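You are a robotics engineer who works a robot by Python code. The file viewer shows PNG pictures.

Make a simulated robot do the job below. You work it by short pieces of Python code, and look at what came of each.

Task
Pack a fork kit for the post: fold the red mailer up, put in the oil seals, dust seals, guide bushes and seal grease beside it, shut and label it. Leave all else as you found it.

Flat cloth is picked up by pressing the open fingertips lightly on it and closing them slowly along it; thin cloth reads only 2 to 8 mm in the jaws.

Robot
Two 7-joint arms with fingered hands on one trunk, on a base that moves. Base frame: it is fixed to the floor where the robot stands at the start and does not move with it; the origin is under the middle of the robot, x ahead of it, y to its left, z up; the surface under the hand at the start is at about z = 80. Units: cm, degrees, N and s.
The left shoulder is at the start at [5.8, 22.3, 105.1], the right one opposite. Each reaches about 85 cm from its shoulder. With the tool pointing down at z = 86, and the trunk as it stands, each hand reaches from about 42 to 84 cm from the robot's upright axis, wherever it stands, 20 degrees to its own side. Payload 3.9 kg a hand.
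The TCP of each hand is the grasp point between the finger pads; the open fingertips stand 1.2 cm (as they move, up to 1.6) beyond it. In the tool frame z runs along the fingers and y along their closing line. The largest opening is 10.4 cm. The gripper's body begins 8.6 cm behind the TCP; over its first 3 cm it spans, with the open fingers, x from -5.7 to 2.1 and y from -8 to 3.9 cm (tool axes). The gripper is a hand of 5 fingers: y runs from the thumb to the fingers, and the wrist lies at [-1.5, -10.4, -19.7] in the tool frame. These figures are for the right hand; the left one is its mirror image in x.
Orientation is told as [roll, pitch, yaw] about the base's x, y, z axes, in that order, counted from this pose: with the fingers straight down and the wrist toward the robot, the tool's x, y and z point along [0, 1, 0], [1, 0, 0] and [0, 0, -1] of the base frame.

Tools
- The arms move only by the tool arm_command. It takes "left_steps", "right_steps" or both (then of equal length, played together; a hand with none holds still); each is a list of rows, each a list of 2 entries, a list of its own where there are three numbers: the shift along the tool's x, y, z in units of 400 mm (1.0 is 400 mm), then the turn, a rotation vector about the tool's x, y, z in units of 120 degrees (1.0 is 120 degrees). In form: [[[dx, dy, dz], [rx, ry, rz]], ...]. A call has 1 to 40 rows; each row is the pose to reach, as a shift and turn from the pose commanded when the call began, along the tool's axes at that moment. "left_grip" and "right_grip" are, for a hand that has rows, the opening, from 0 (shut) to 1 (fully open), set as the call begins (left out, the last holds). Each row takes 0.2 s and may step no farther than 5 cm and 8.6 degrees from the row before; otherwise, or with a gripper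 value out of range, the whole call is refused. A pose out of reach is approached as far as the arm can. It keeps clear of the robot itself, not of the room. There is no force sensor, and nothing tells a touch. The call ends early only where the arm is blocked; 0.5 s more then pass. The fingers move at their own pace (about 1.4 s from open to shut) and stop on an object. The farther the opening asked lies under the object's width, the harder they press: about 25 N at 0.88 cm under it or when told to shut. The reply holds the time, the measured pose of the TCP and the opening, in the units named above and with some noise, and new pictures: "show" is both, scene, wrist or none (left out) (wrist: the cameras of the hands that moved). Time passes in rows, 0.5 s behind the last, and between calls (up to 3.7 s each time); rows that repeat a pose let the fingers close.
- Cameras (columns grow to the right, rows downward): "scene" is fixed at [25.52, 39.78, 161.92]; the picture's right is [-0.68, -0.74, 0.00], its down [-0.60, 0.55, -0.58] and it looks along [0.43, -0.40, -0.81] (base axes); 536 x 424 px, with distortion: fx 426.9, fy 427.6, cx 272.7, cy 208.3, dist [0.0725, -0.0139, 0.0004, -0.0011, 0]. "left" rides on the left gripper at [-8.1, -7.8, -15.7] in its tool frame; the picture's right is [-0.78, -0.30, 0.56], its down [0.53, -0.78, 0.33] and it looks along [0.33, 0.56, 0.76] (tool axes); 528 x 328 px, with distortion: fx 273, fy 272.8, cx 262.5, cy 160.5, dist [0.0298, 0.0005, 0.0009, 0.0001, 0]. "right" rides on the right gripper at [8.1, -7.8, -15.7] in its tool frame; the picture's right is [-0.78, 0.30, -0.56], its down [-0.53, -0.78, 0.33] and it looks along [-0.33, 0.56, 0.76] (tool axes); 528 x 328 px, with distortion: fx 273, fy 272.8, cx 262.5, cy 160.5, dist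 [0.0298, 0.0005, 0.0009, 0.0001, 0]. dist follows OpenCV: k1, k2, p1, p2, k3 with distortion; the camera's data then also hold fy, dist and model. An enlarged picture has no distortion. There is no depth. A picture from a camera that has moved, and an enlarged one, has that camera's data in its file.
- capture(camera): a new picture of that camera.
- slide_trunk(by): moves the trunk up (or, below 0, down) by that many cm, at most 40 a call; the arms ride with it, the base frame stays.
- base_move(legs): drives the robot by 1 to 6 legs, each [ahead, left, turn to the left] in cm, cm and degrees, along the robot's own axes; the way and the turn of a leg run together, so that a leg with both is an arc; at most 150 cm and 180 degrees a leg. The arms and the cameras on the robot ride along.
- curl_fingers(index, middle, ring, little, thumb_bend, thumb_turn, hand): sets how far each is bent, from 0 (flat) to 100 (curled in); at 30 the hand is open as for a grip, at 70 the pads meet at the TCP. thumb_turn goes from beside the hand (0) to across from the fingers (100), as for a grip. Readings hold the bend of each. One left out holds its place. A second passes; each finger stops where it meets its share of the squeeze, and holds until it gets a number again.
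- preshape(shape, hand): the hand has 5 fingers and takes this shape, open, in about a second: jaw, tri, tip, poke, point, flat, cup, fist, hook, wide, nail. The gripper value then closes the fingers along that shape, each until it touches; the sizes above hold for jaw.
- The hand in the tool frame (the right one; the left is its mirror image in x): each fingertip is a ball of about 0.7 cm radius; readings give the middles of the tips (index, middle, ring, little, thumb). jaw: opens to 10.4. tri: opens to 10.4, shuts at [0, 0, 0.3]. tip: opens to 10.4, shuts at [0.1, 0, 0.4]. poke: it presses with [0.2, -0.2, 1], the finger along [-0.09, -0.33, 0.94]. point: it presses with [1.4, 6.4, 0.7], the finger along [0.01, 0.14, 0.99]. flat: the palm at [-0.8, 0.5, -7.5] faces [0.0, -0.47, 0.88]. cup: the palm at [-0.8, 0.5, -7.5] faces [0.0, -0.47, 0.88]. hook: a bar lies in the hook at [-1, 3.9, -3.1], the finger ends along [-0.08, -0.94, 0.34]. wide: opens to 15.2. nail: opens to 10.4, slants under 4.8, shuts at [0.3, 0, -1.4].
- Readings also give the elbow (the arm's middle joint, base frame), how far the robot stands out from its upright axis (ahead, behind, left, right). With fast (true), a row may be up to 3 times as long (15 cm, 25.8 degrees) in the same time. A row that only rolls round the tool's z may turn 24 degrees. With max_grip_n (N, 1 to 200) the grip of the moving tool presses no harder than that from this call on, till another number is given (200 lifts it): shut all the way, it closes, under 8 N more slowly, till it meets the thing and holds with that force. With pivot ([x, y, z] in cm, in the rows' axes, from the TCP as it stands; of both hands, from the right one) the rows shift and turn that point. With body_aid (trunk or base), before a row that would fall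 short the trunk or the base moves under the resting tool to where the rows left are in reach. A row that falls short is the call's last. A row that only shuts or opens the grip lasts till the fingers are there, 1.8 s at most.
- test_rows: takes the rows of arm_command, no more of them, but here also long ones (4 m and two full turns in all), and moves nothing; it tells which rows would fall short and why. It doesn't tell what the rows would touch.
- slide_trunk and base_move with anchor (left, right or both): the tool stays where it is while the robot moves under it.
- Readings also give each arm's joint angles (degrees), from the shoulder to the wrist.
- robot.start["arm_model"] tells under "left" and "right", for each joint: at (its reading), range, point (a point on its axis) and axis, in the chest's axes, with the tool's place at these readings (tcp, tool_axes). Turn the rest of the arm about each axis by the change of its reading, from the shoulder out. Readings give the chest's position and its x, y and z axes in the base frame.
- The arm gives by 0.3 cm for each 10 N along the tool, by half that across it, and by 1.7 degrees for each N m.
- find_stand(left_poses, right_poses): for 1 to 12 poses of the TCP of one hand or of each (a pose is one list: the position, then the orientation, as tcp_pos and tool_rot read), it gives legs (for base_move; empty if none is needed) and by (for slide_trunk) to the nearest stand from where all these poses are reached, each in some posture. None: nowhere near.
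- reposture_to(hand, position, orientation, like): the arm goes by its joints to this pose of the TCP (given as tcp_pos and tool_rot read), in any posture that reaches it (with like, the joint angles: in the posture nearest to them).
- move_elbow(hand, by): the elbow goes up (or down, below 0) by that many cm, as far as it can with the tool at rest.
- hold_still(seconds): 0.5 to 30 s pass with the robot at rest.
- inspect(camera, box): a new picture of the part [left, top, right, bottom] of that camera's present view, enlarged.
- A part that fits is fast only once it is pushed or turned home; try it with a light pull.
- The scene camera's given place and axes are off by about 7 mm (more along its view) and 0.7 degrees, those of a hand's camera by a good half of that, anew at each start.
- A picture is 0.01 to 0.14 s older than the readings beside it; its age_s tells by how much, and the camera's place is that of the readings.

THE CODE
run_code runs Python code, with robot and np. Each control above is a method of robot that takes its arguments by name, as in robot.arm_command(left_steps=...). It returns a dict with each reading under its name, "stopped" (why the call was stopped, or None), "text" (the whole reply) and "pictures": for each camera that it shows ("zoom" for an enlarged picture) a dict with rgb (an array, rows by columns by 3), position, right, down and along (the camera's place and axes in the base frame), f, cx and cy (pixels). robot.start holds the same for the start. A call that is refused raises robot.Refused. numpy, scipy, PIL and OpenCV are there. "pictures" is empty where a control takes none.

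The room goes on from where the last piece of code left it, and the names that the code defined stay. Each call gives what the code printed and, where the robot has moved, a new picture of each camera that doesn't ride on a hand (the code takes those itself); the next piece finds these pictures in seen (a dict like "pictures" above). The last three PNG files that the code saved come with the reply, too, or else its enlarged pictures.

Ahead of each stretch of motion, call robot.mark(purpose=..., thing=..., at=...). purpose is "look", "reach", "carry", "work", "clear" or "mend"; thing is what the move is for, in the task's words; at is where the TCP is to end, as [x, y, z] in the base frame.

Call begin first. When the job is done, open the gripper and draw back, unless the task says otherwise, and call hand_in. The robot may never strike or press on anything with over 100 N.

Request:
begin()

```text
The code runs in /workdir/runs/start0.
clock: 0.0
left_tcp_pos: [42.1, 27.36, 101.66]
left_tool_rot: [-0.1, 0.1, 0.1]
left_opening: 10.37
left_shape: jaw
left_bend: [30.0, 30.0, 30.0, 30.0, 30.0, 97.0]
left_fingertips: [[-0.63, 5.78, 0.31], [1.12, 5.9, 0.44], [2.82, 6.01, 0.05], [4.32, 5.69, -1.92], [0.01, -5.88, 0.25]]
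left_joint angles: [78.5, 56.8, -25.8, 128.7, 73.5, -114.9, 51.4]
left_elbow: [23.7, 49.37, 100.11]
right_tcp_pos: [43.36, -5.79, 94.46]
right_tool_rot: [-0.2, 0.2, 0.0]
right_opening: 10.36
right_shape: jaw
right_bend: [30.0, 30.0, 30.0, 30.0, 30.0, 97.0]
right_fingertips: [[0.66, 5.83, 0.28], [-1.11, 5.9, 0.39], [-2.79, 5.9, 0.02], [-4.32, 5.72, -1.89], [-0.02, -5.9, 0.22]]
right_joint angles: [95.6, 27.3, -67.0, 126.4, -119.5, 111.1, -94.0]
right_elbow: [35.69, -35.8, 103.8]
trunk travel left (down, up): [-17.5, 21.6]
robot x, y, heading: [-0.37, -0.01, 0.3]
stands out: [50.9, 42.4, 57.3, 42.7]
chest position: [1.92, 0.13, 106.13]
chest axes: [[0.9858, -0.0002, -0.1682], [0.0, 1.0, -0.001], [0.1682, 0.001, 0.9858]]
at 0 s; pictures: scene
```

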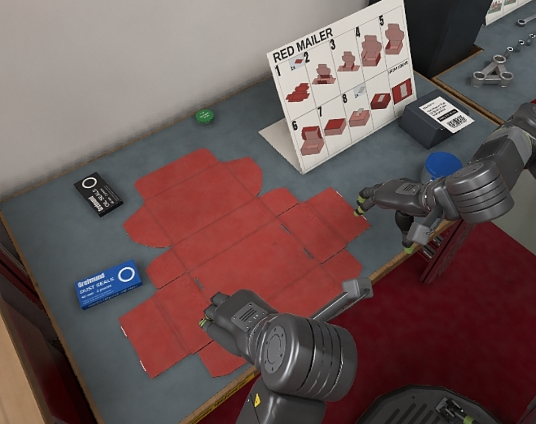

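```python
from PIL import Image
import json
print(robot.start.keys())
print(robot.start['text'])
def save(p,name):
    Image.fromarray(np.asarray(p['rgb']).astype('uint8')).save(name)
r=robot.inspect(camera='scene',box=[260,0,420,175]); save(r['pictures']['zoom'],'a.png')
print({k:v for k,v in r['pictures']['zoom'].items() if k!='rgb'}, r['pictures']['zoom']['rgb'].shape)
r=robot.capture(camera='left'); save(r['pictures']['left'],'b.png')
r=robot.capture(camera='right'); save(r['pictures']['right'],'c.png')
```

```text
dict_keys(['stopped', 'text', 'clock', 'left_tcp_pos', 'left_tool_rot', 'left_opening', 'left_shape', 'left_bend', 'left_fingertips', 'left_joint angles', 'left_elbow', 'right_tcp_pos', 'right_tool_rot', 'right_opening', 'right_shape', 'right_bend', 'right_fingertips', 'right_joint angles', 'right_elbow', 'trunk travel left (down, up)', 'robot x, y, heading', 'stands out', 'chest position', 'chest axes', 'pictures', 'arm_model'])
clock: 0.0
left_tcp_pos: [42.1, 27.36, 101.66]
left_tool_rot: [-0.1, 0.1, 0.1]
left_opening: 10.37
left_shape: jaw
left_bend: [30.0, 30.0, 30.0, 30.0, 30.0, 97.0]
left_fingertips: [[-0.63, 5.78, 0.31], [1.12, 5.9, 0.44], [2.82, 6.01, 0.05], [4.32, 5.69, -1.92], [0.01, -5.88, 0.25]]
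left_joint angles: [78.5, 56.8, -25.8, 128.7, 73.5, -114.9, 51.4]
left_elbow: [23.7, 49.37, 100.11]
right_tcp_pos: [43.36, -5.79, 94.46]
right_tool_rot: [-0.2, 0.2, 0.0]
right_opening: 10.36
right_shape: jaw
right_bend: [30.0, 30.0, 30.0, 30.0, 30.0, 97.0]
right_fingertips: [[0.66, 5.83, 0.28], [-1.11, 5.9, 0.39], [-2.79, 5.9, 0.02], [-4.32, 5.72, -1.89], [-0.02, -5.9, 0.22]]
right_joint angles: [95.6, 27.3, -67.0, 126.4, -119.5, 111.1, -94.0]
right_elbow: [35.69, -35.8, 103.8]
trunk travel left (down, up): [-17.5, 21.6]
robot x, y, heading: [-0.37, -0.01, 0.3]
stands out: [50.9, 42.4, 57.3, 42.7]
chest position: [1.92, 0.13, 106.13]
chest axes: [[0.9858, -0.0002, -0.1682], [0.0, 1.0, -0.001], [0.1682, 0.001, 0.9858]]
{'position': array([ 25.52,  39.78, 161.92]), 'right': array([-0.6765, -0.7365,  0.    ]), 'down': array([-0.5975,  0.5489, -0.5845]), 'along': array([ 0.4305, -0.3954, -0.8114]), 'f': 1046.6, 'cx': 104.2, 'cy': 501.9, 'age_s': 0.077} (421, 536, 3)
at 0 s; pictures: a.png, b.png, c.png
```

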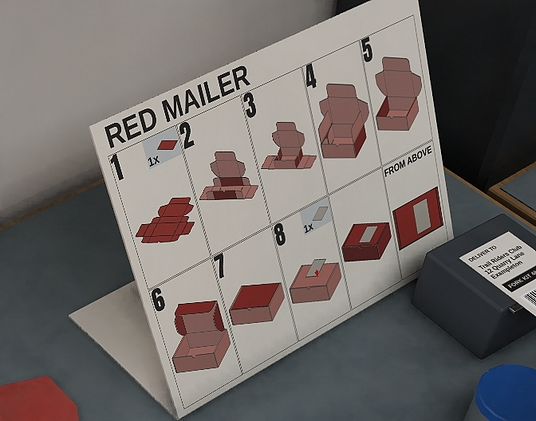

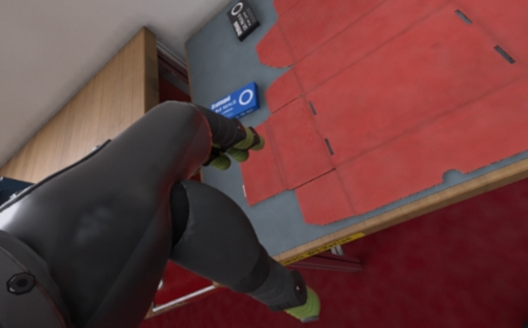

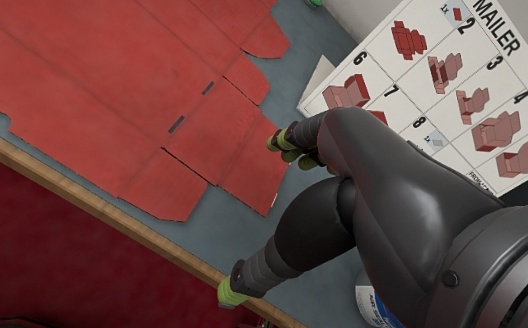

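```python
def zoom(cam,box,name,scale=2):
    r=robot.inspect(camera=cam,box=box); p=r['pictures']['zoom']
    im=Image.fromarray(np.asarray(p['rgb']).astype('uint8'))
    im=im.resize((int(im.width*scale),int(im.height*scale)),Image.LANCZOS); im.save(name)
    return p
zoom('scene',[278,40,368,110],'a.png')
zoom('scene',[345,10,420,80],'b.png')
zoom('scene',[290,95,370,165],'c.png')
```

```text
at 0 s; pictures: a.png, b.png, c.png
```

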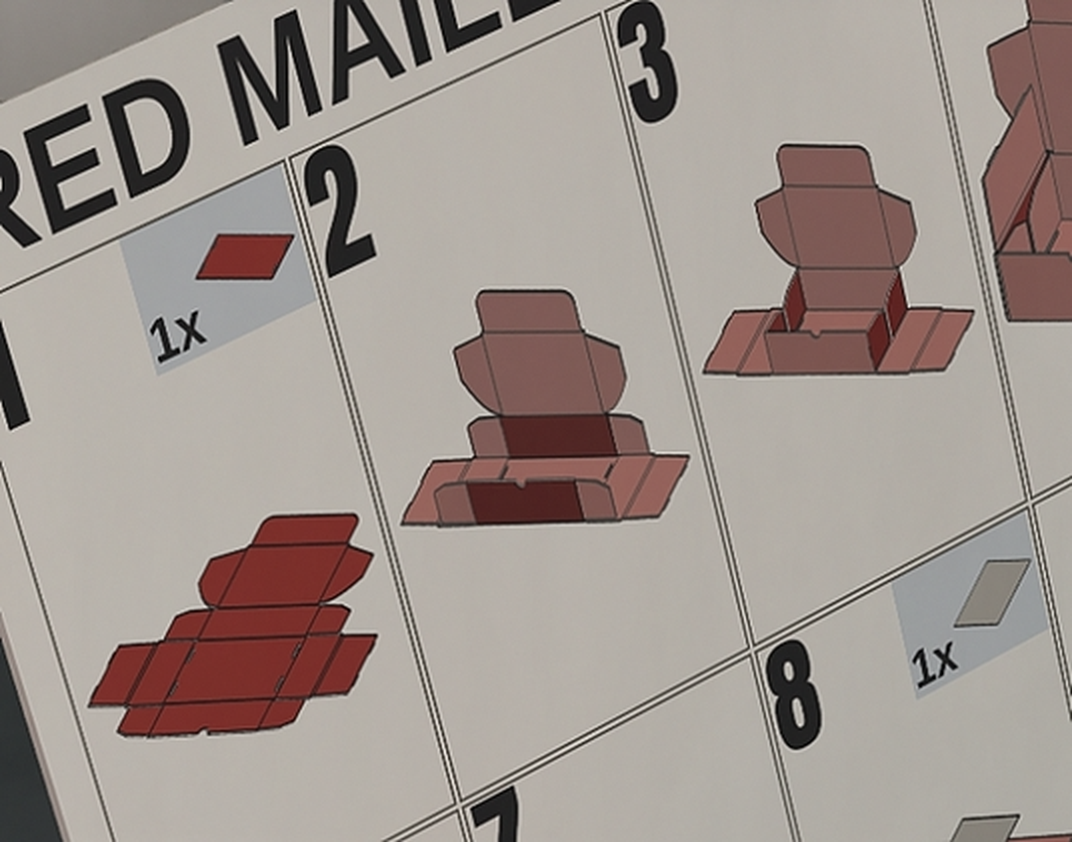

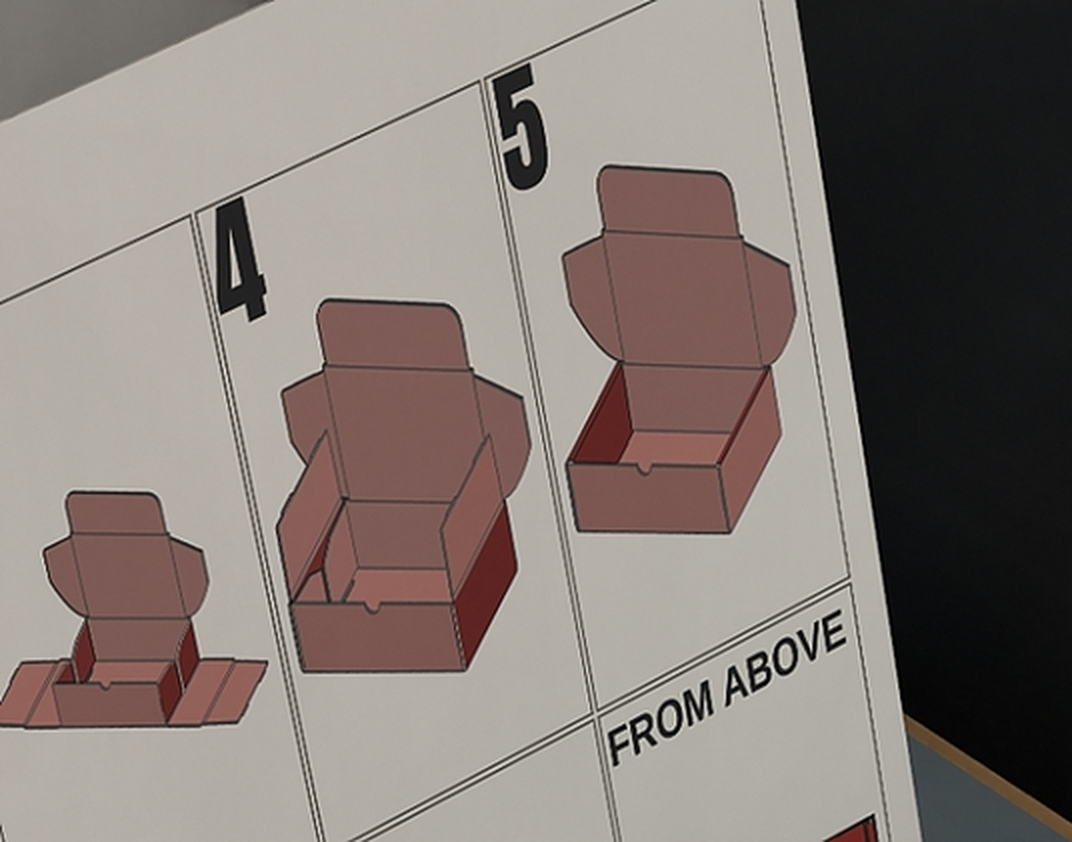

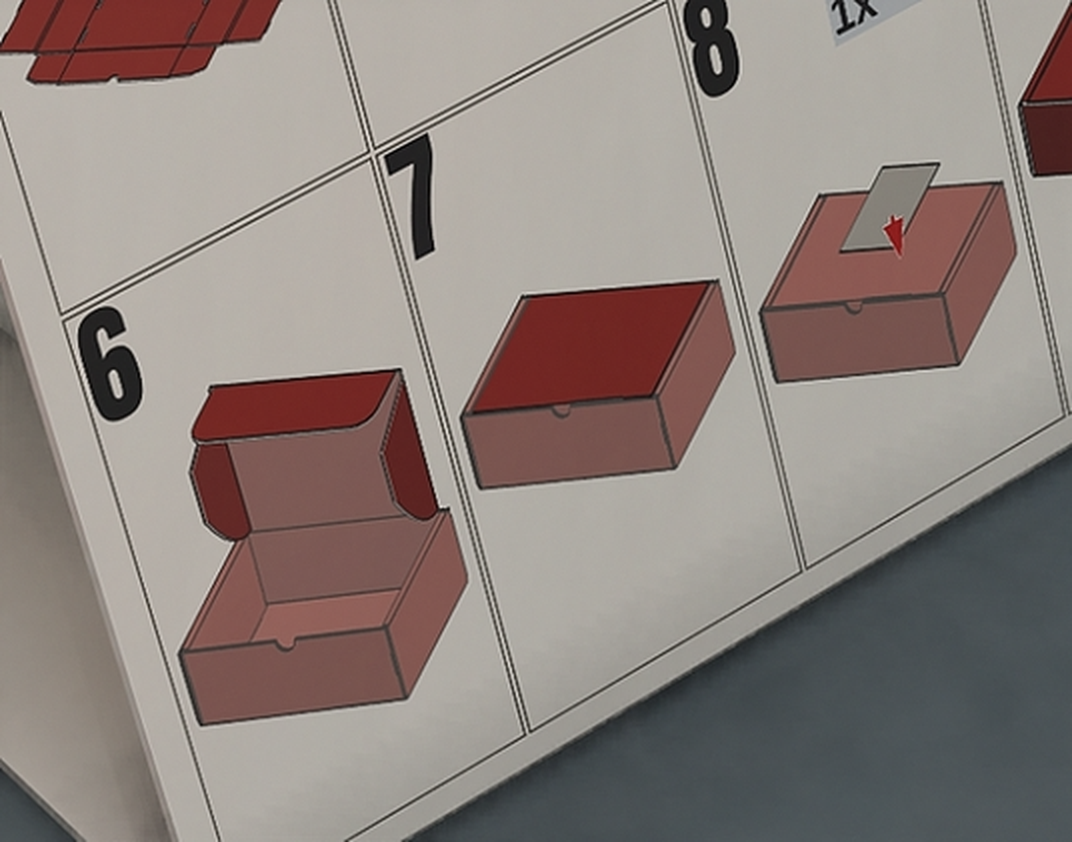

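```python
zoom('scene',[345,65,420,125],'a.png')
zoom('scene',[390,80,490,200],'b.png')
zoom('scene',[60,90,240,240],'c.png')
```

```text
at 0 s; pictures: a.png, b.png, c.png
```

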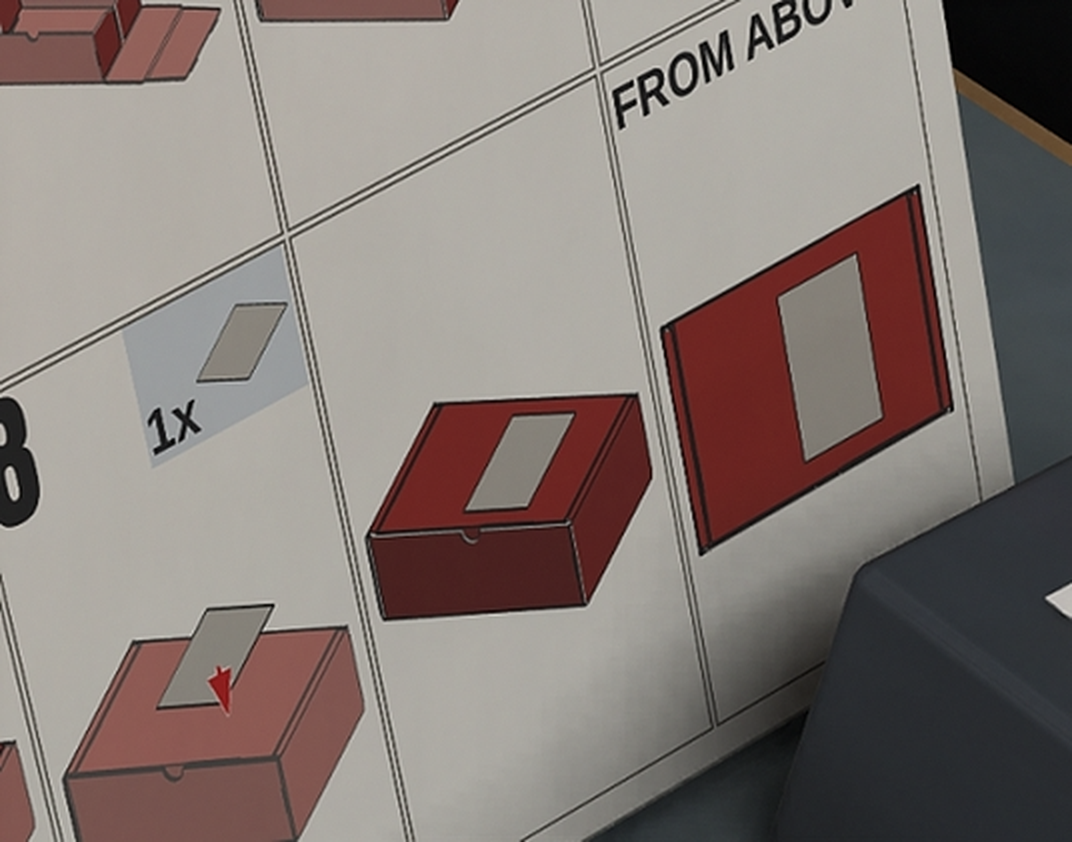

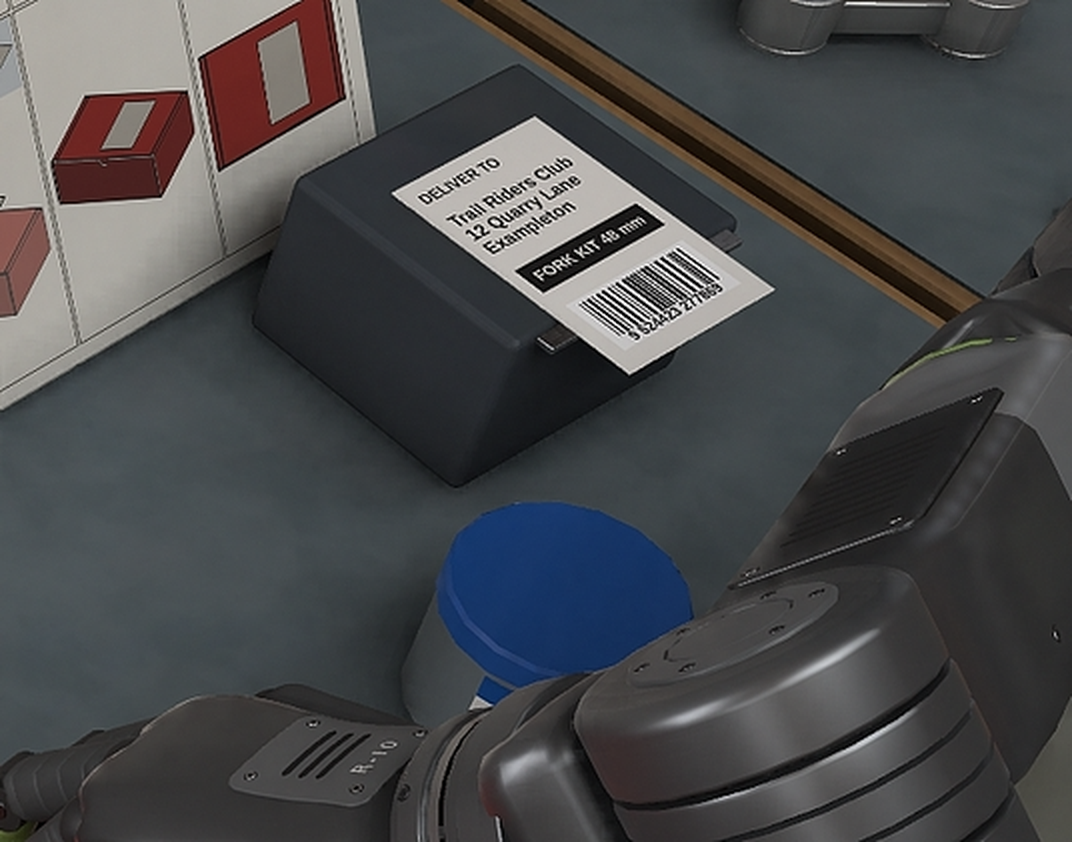

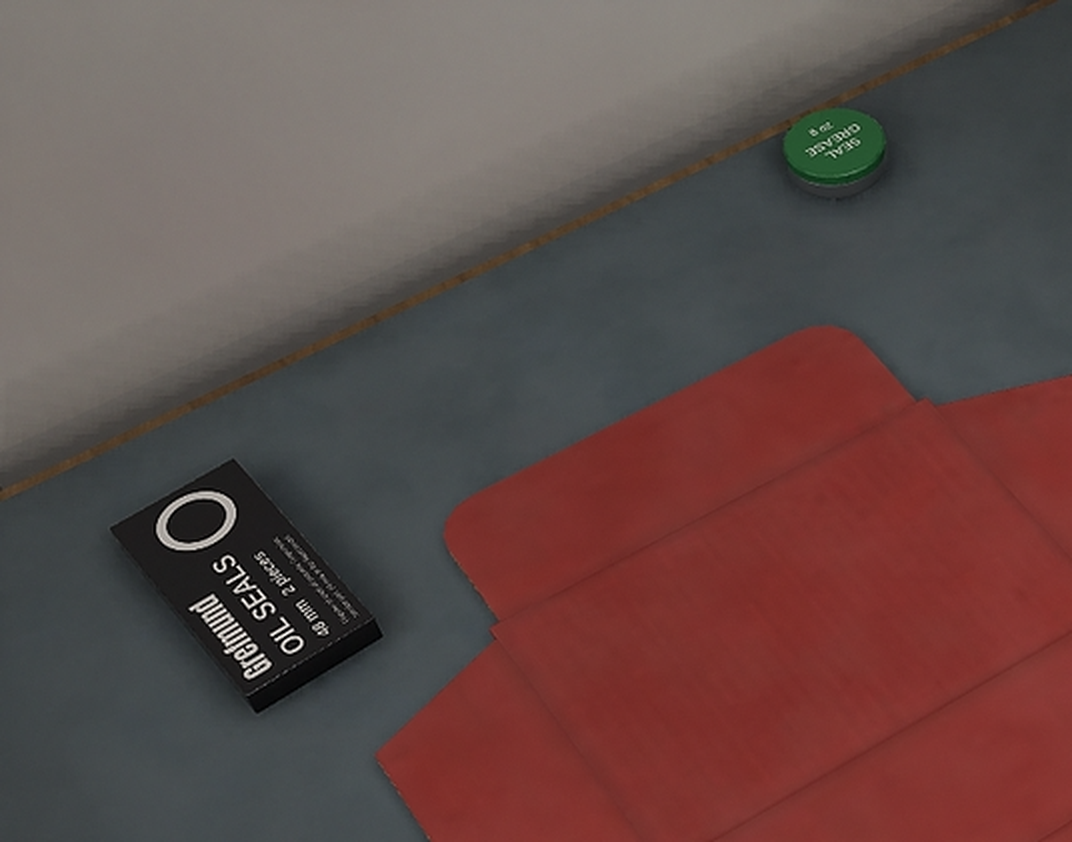

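```python
zoom('scene',[60,230,220,400],'a.png')
zoom('scene',[340,140,500,270],'b.png')
zoom('right',[300,220,460,328],'c.png')
```

```text
at 0 s; pictures: a.png, b.png, c.png
```

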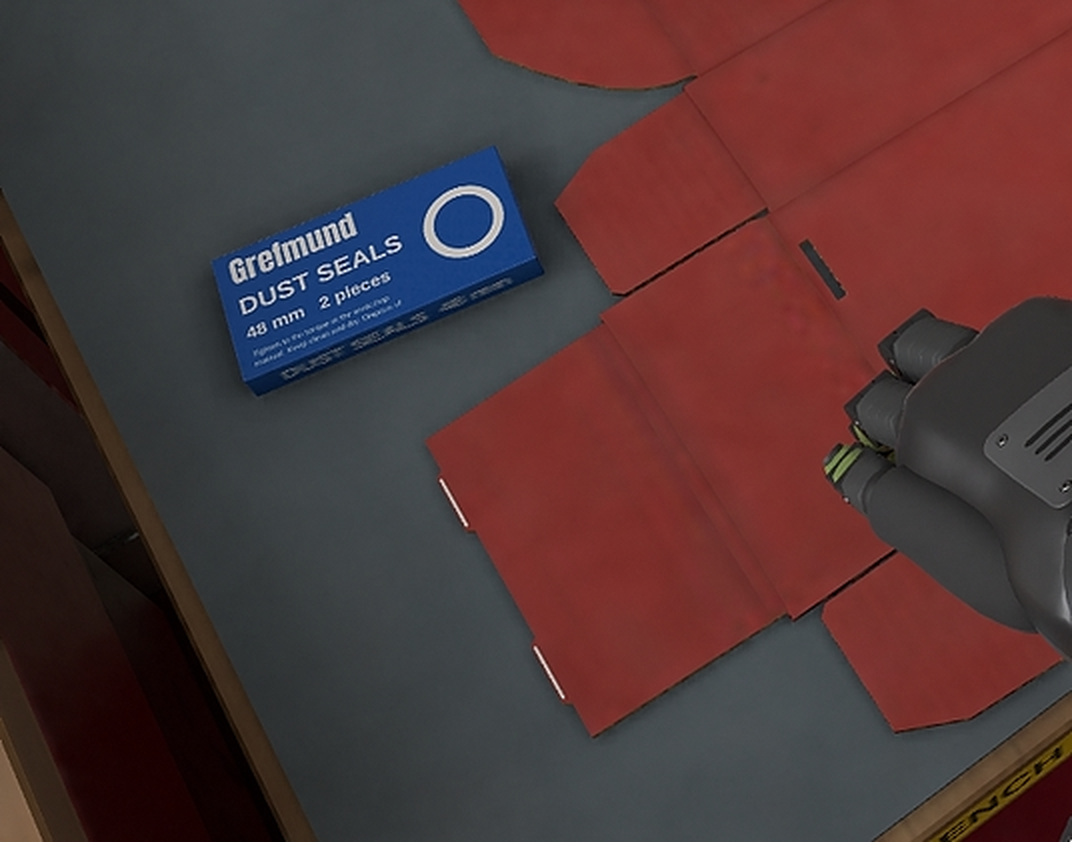

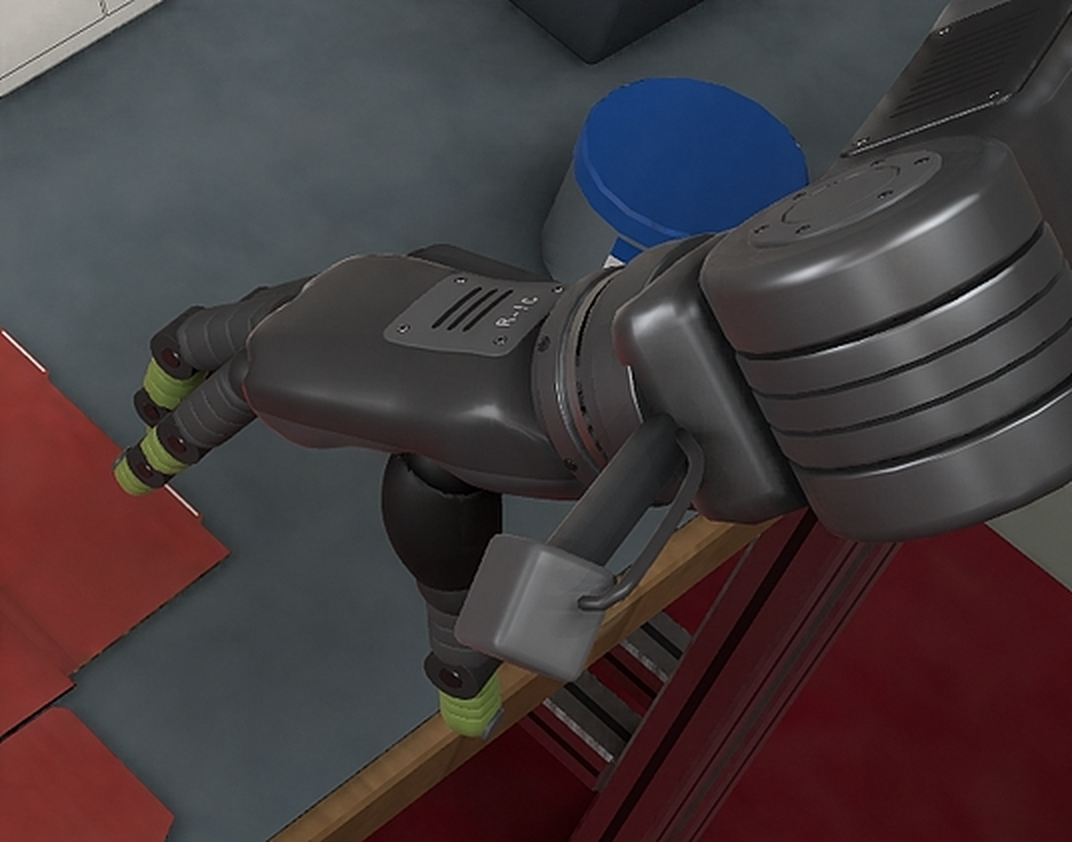

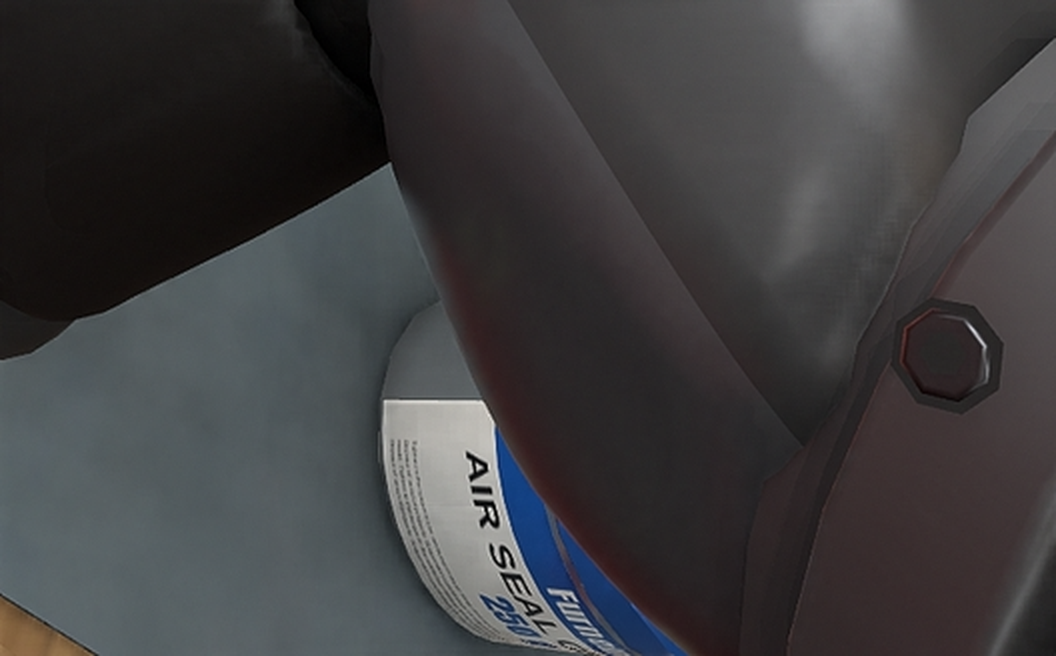

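```python
import cv2
from scipy.spatial.transform import Rotation as Rot
for c in ['scene','left','right']:
    r=robot.capture(camera=c); p=r['pictures'][c]
    print(c,{k:v for k,v in p.items() if k!='rgb'})
def camR(p): 
    R=np.array([p['right'],p['down'],p['along']],float)
    U,S,Vt=np.linalg.svd(R); return U@Vt
def proj(p,X):
    X=np.atleast_2d(np.asarray(X,float))
    c=(X-np.asarray(p['position']))@camR(p).T
    x=c[:,0]/c[:,2]; y=c[:,1]/c[:,2]
    if 'dist' in p and p['dist'] is not None:
        k1,k2,p1,p2,k3=p['dist']; r2=x*x+y*y; f=1+k1*r2+k2*r2*r2+k3*r2**3
        x,y=x*f+2*p1*x*y+p2*(r2+2*x*x), y*f+p1*(r2+2*y*y)+2*p2*x*y
    uv=np.stack([x*p['f']+p['cx'],y*p.get('fy',p['f'])+p['cy']],1)
    uv[c[:,2]<=0]=-1e4
    return uv
def ray(p,u,v):
    K=np.array([[p['f'],0,p['cx']],[0,p.get('fy',p['f']),p['cy']],[0,0,1.]])
    d=np.array(p.get('dist',[0]*5),float)
    xy=cv2.undistortPoints(np.array([[[u,v]]],float),K,d)[0,0]
    w=camR(p).T@np.array([xy[0],xy[1],1]); return np.asarray(p['position'],float),w/np.linalg.norm(w)
def onz(p,u,v,z=80):
    o,w=ray(p,u,v); return o+w*(z-o[2])/w[2]
def ortho(ps,xr,yr,z=80,res=10,grid=5,name=None):
    # image: up=+x, left=+y
    xs=np.arange(xr[1],xr[0],-1/res); ys=np.arange(yr[1],yr[0],-1/res)
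    Y,X=np.meshgrid(ys,xs); P=np.stack([X.ravel(),Y.ravel(),np.full(X.size,z)],1)
    out=np.zeros(X.shape+(3,),np.uint8)
    if isinstance(ps,dict): ps=[ps]
    for p in ps:
        uv=proj(p,P).astype(np.float32); rgb=np.asarray(p['rgb']).astype('uint8')
        m=((uv[:,0]>1)&(uv[:,0]<rgb.shape[1]-2)&(uv[:,1]>1)&(uv[:,1]<rgb.shape[0]-2)).reshape(X.shape)
        w=cv2.remap(rgb,uv[:,0].reshape(X.shape),uv[:,1].reshape(X.shape),cv2.INTER_CUBIC)
        out[m]=w[m]
    if grid:
        for x in np.arange(np.ceil(xr[0]/grid)*grid,xr[1],grid):
            v=int(round((xr[1]-x)*res)); cv2.putText(out,'%g'%x,(2,v+4),0,0.4,(255,255,0),1)
            for y in np.arange(np.ceil(yr[0]/grid)*grid,yr[1],grid):
                u=int(round((yr[1]-y)*res)); cv2.drawMarker(out,(u,v),(255,255,0),cv2.MARKER_CROSS,5,1)
        for y in np.arange(np.ceil(yr[0]/grid)*grid,yr[1],grid):
            u=int(round((yr[1]-y)*res)); cv2.putText(out,'%g'%y,(u-8,12),0,0.4,(255,255,0),1)
    if name: Image.fromarray(out).save(name)
    return out
def cap(c): return robot.capture(camera=c)['pictures'][c]
def insp(c,box): return robot.inspect(camera=c,box=[int(b) for b in box])['pictures']['zoom']
S0=cap('scene'); L0=cap('left'); R0=cap('right')
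tiles=[insp('scene',[u,v,u+134,v+106]) for u in range(0,403,100) for v in range(0,319,79)]
ortho([S0]+tiles,(30,110),(-50,70),name='a.png');
ortho(L0,(30,110),(-50,70),name='b.png');ortho(R0,(30,110),(-50,70),name='c.png');
```

```text
scene {'position': array([ 25.52,  39.78, 161.92]), 'right': array([-0.6765, -0.7365,  0.    ]), 'down': array([-0.5975,  0.5489, -0.5845]), 'along': array([ 0.4305, -0.3954, -0.8114]), 'f': 426.9, 'cx': 272.7, 'cy': 208.3, 'fy': 427.6, 'dist': array([ 0.0725, -0.0139,  0.0004, -0.0011,  0.    ]), 'model': 'radial', 'age_s': 0.077}
left {'position': array([ 34.15,  19.17, 117.37]), 'right': array([-0.295 , -0.7772, -0.5557]), 'down': array([-0.7775,  0.5334, -0.3332]), 'along': array([ 0.5553,  0.3339, -0.7616]), 'f': 273.0, 'cx': 262.5, 'cy': 160.5, 'fy': 272.8, 'dist': array([0.0298, 0.0005, 0.0009, 0.0001, 0.    ]), 'model': 'radial', 'age_s': 0.032}
right {'position': array([ 35.69,   2.37, 110.24]), 'right': array([ 0.2962, -0.7752,  0.558 ]), 'down': array([-0.7768, -0.5354, -0.3314]), 'along': array([ 0.5557, -0.3353, -0.7607]), 'f': 273.0, 'cx': 262.5, 'cy': 160.5, 'fy': 272.8, 'dist': array([0.0298, 0.0005, 0.0009, 0.0001, 0.    ]), 'model': 'radial', 'age_s': 0.03}
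at 0 s; pictures: a.png, b.png, c.png
```

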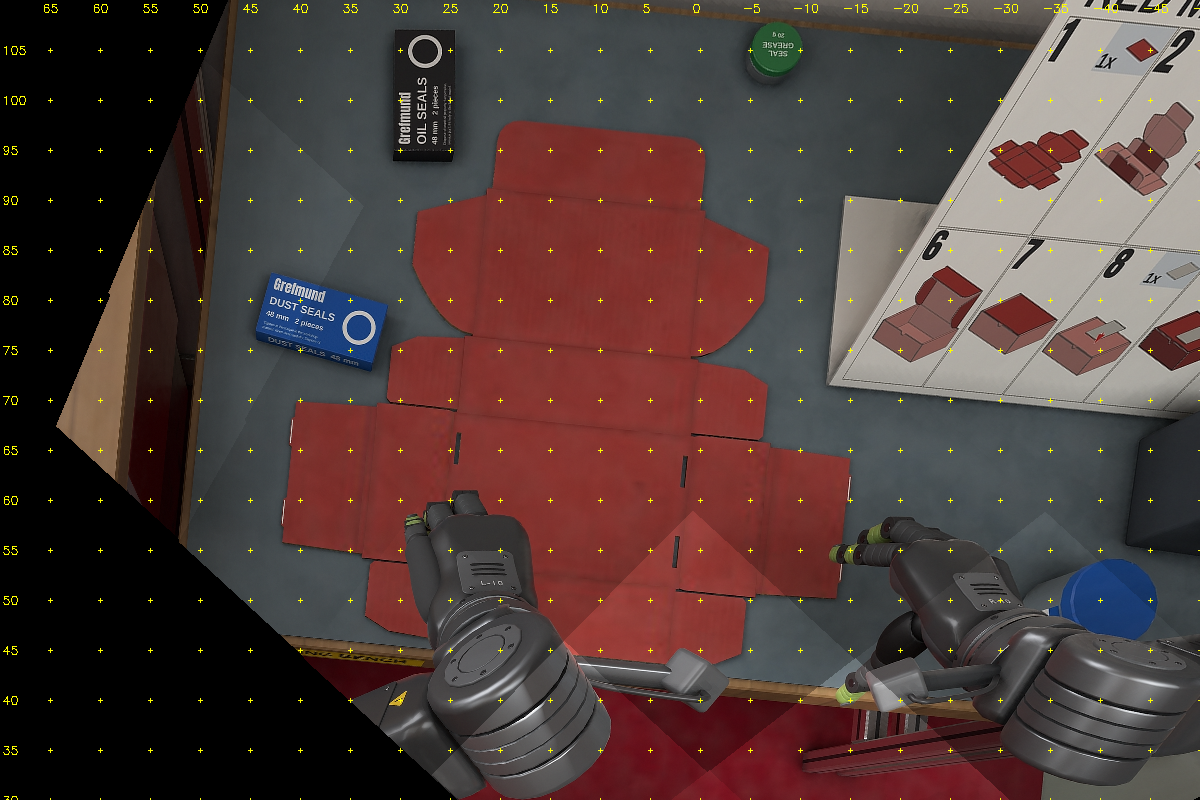

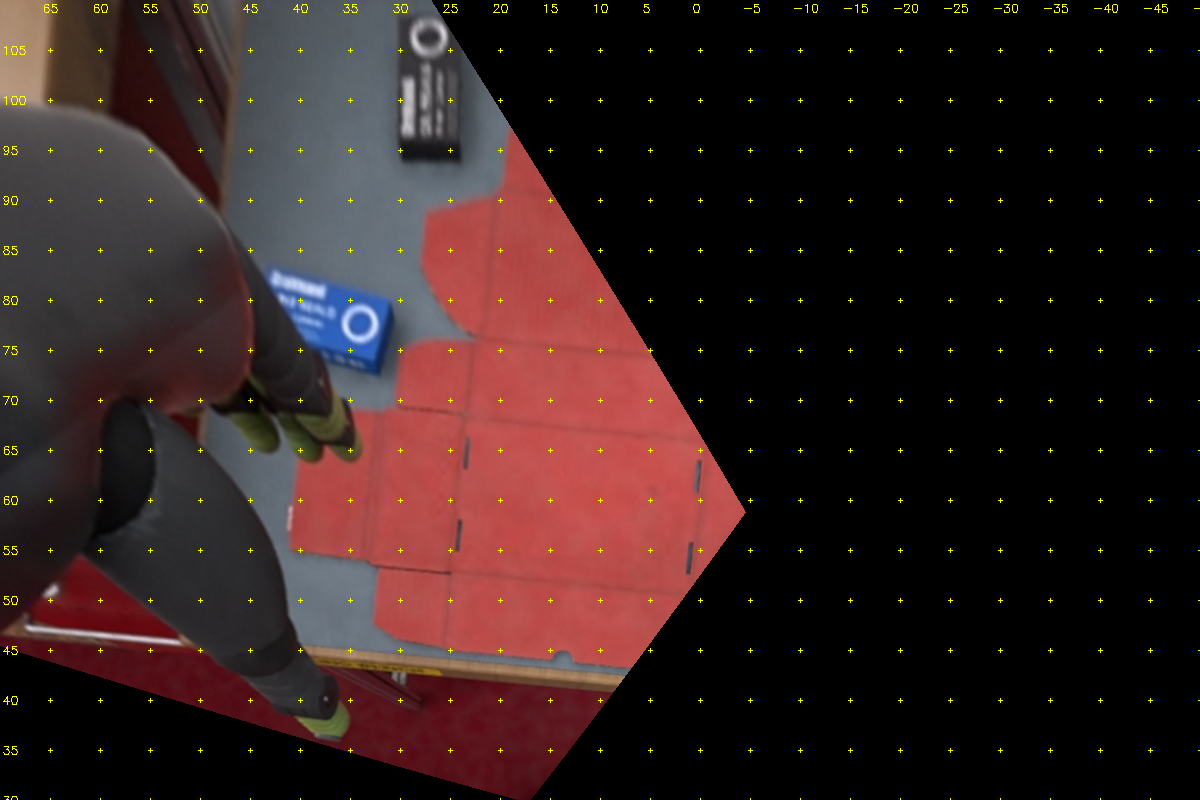

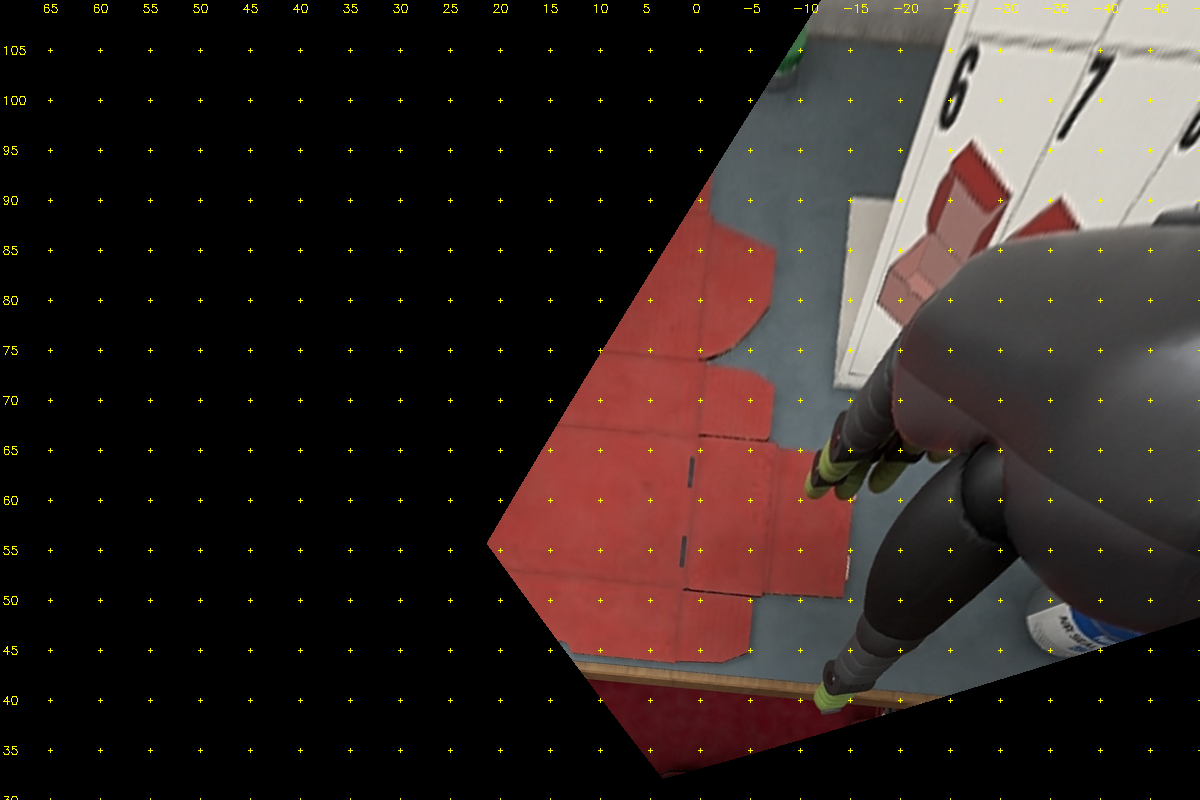

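```python
zoom('scene',[365,160,445,225],'a.png')
zoom('scene',[416,0,536,110],'b.png')
zoom('right',[250,100,400,260],'c.png')
```

```text
at 0 s; pictures: a.png, b.png, c.png
```

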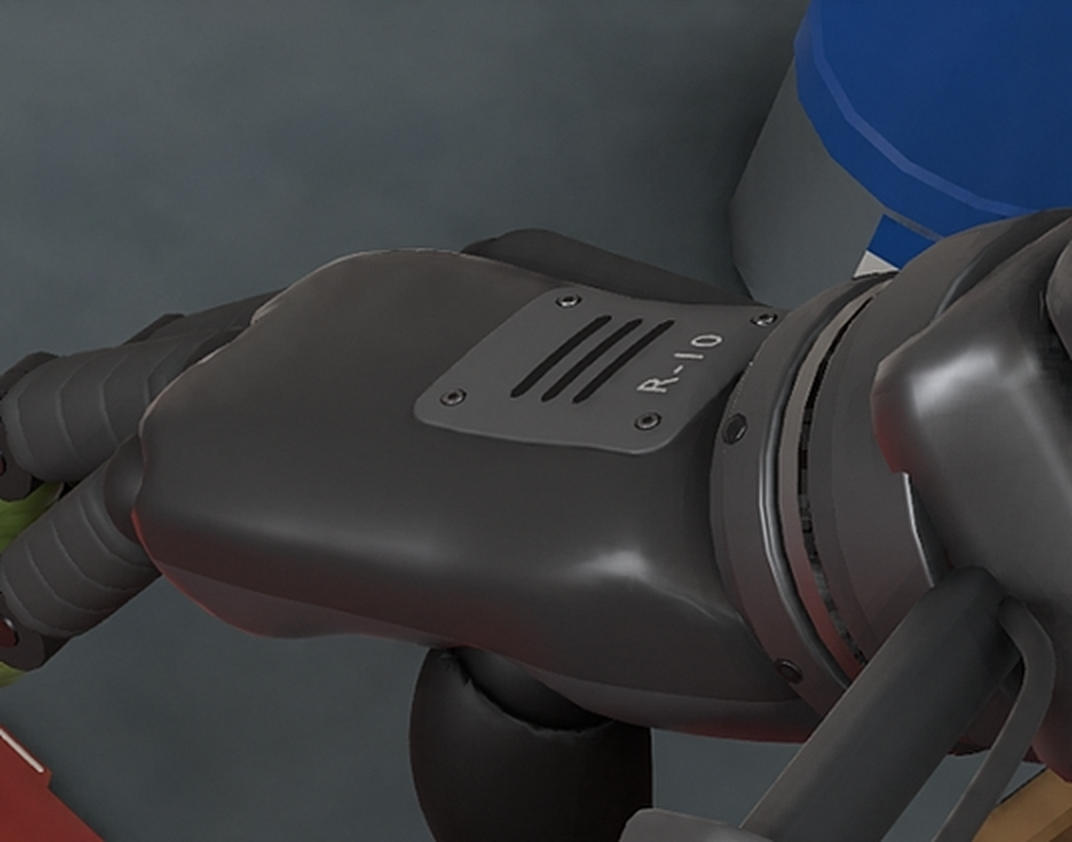

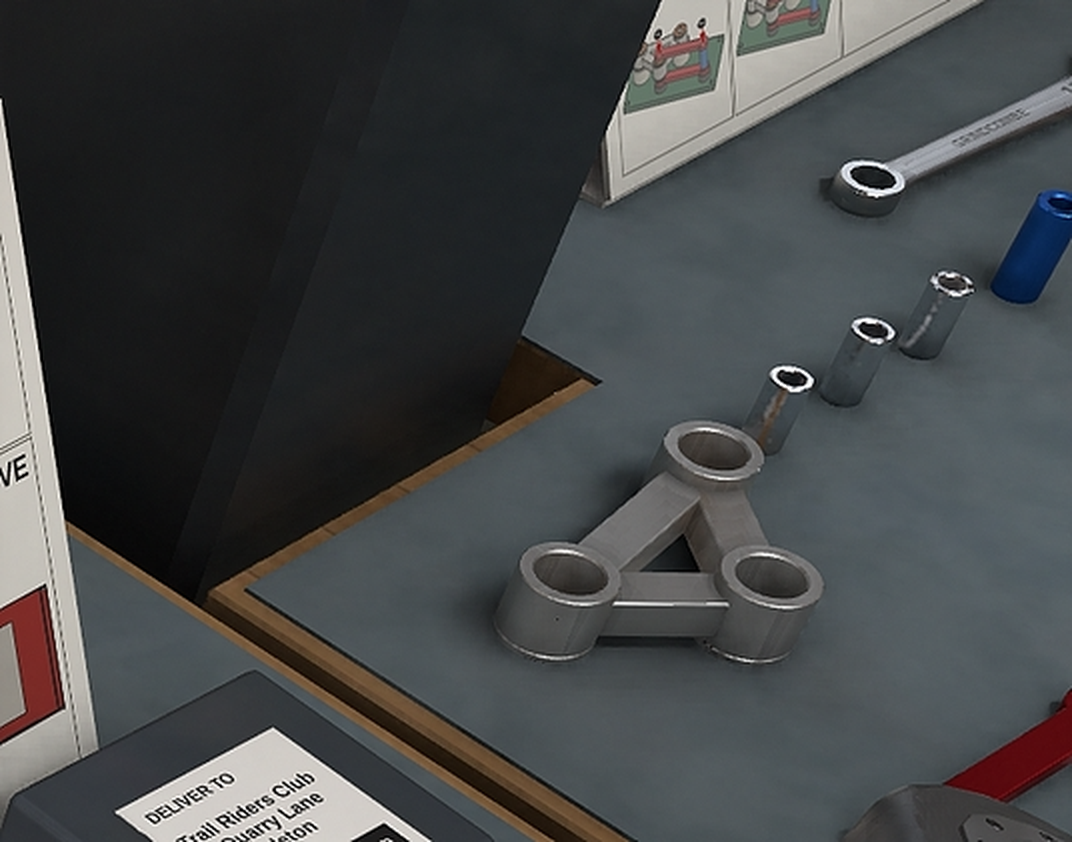

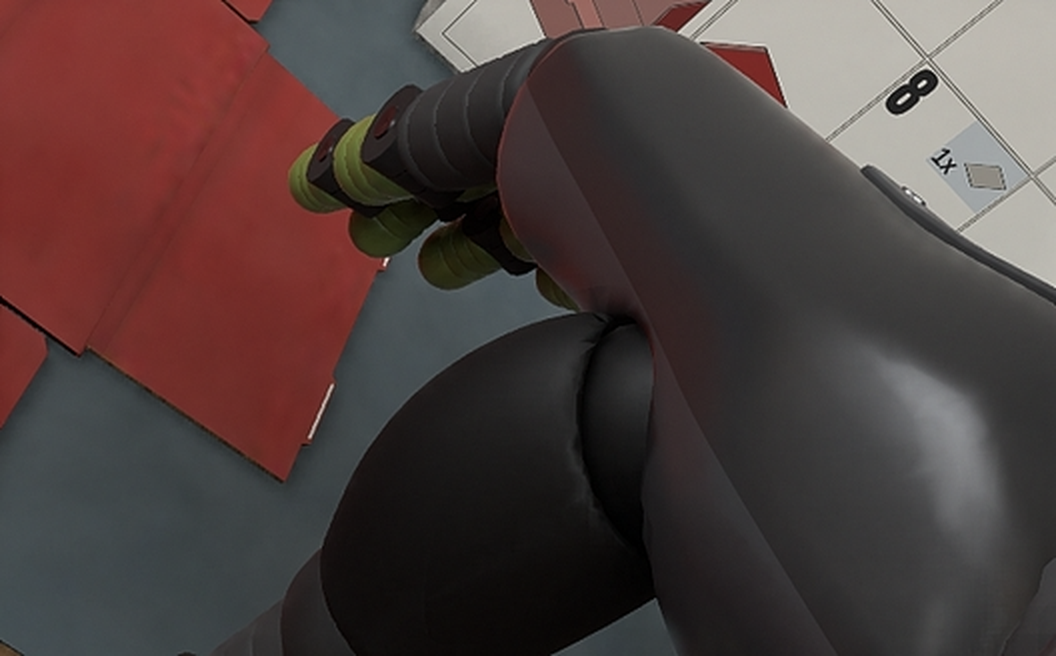

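```python
def tiles_for(cam,P0,xr,yr,z=80,size=90):
    pts=np.array([[x,y,z] for x in xr for y in yr]); uv=proj(P0,pts)
    H,W=P0['rgb'].shape[:2]
    u0,v0=np.clip(uv.min(0),0,[W,H]); u1,v1=np.clip(uv.max(0),0,[W,H])
    sh=int(size*H/W); out=[]
    for u in np.arange(u0,u1,size*0.8):
        for v in np.arange(v0,v1,sh*0.8):
            uu=min(u,W-size); vv=min(v,H-sh)
            out.append(insp(cam,[uu,vv,uu+size,vv+sh]))
    return out
TS0=tiles_for('scene',S0,(40,100),(-18,45))
print(len(TS0))
ortho([S0]+TS0,(40,100),(-18,45),res=18,name='a.png');
TL0=tiles_for('left',L0,(40,80),(0,45),size=130)
TR0=tiles_for('right',R0,(40,80),(-18,20),size=130)
ortho([L0]+TL0,(40,80),(-5,45),res=22,name='b.png');
ortho([R0]+TR0,(40,90),(-18,22),res=22,name='c.png');
```

```text
36
at 0 s; pictures: a.png, b.png, c.png
```

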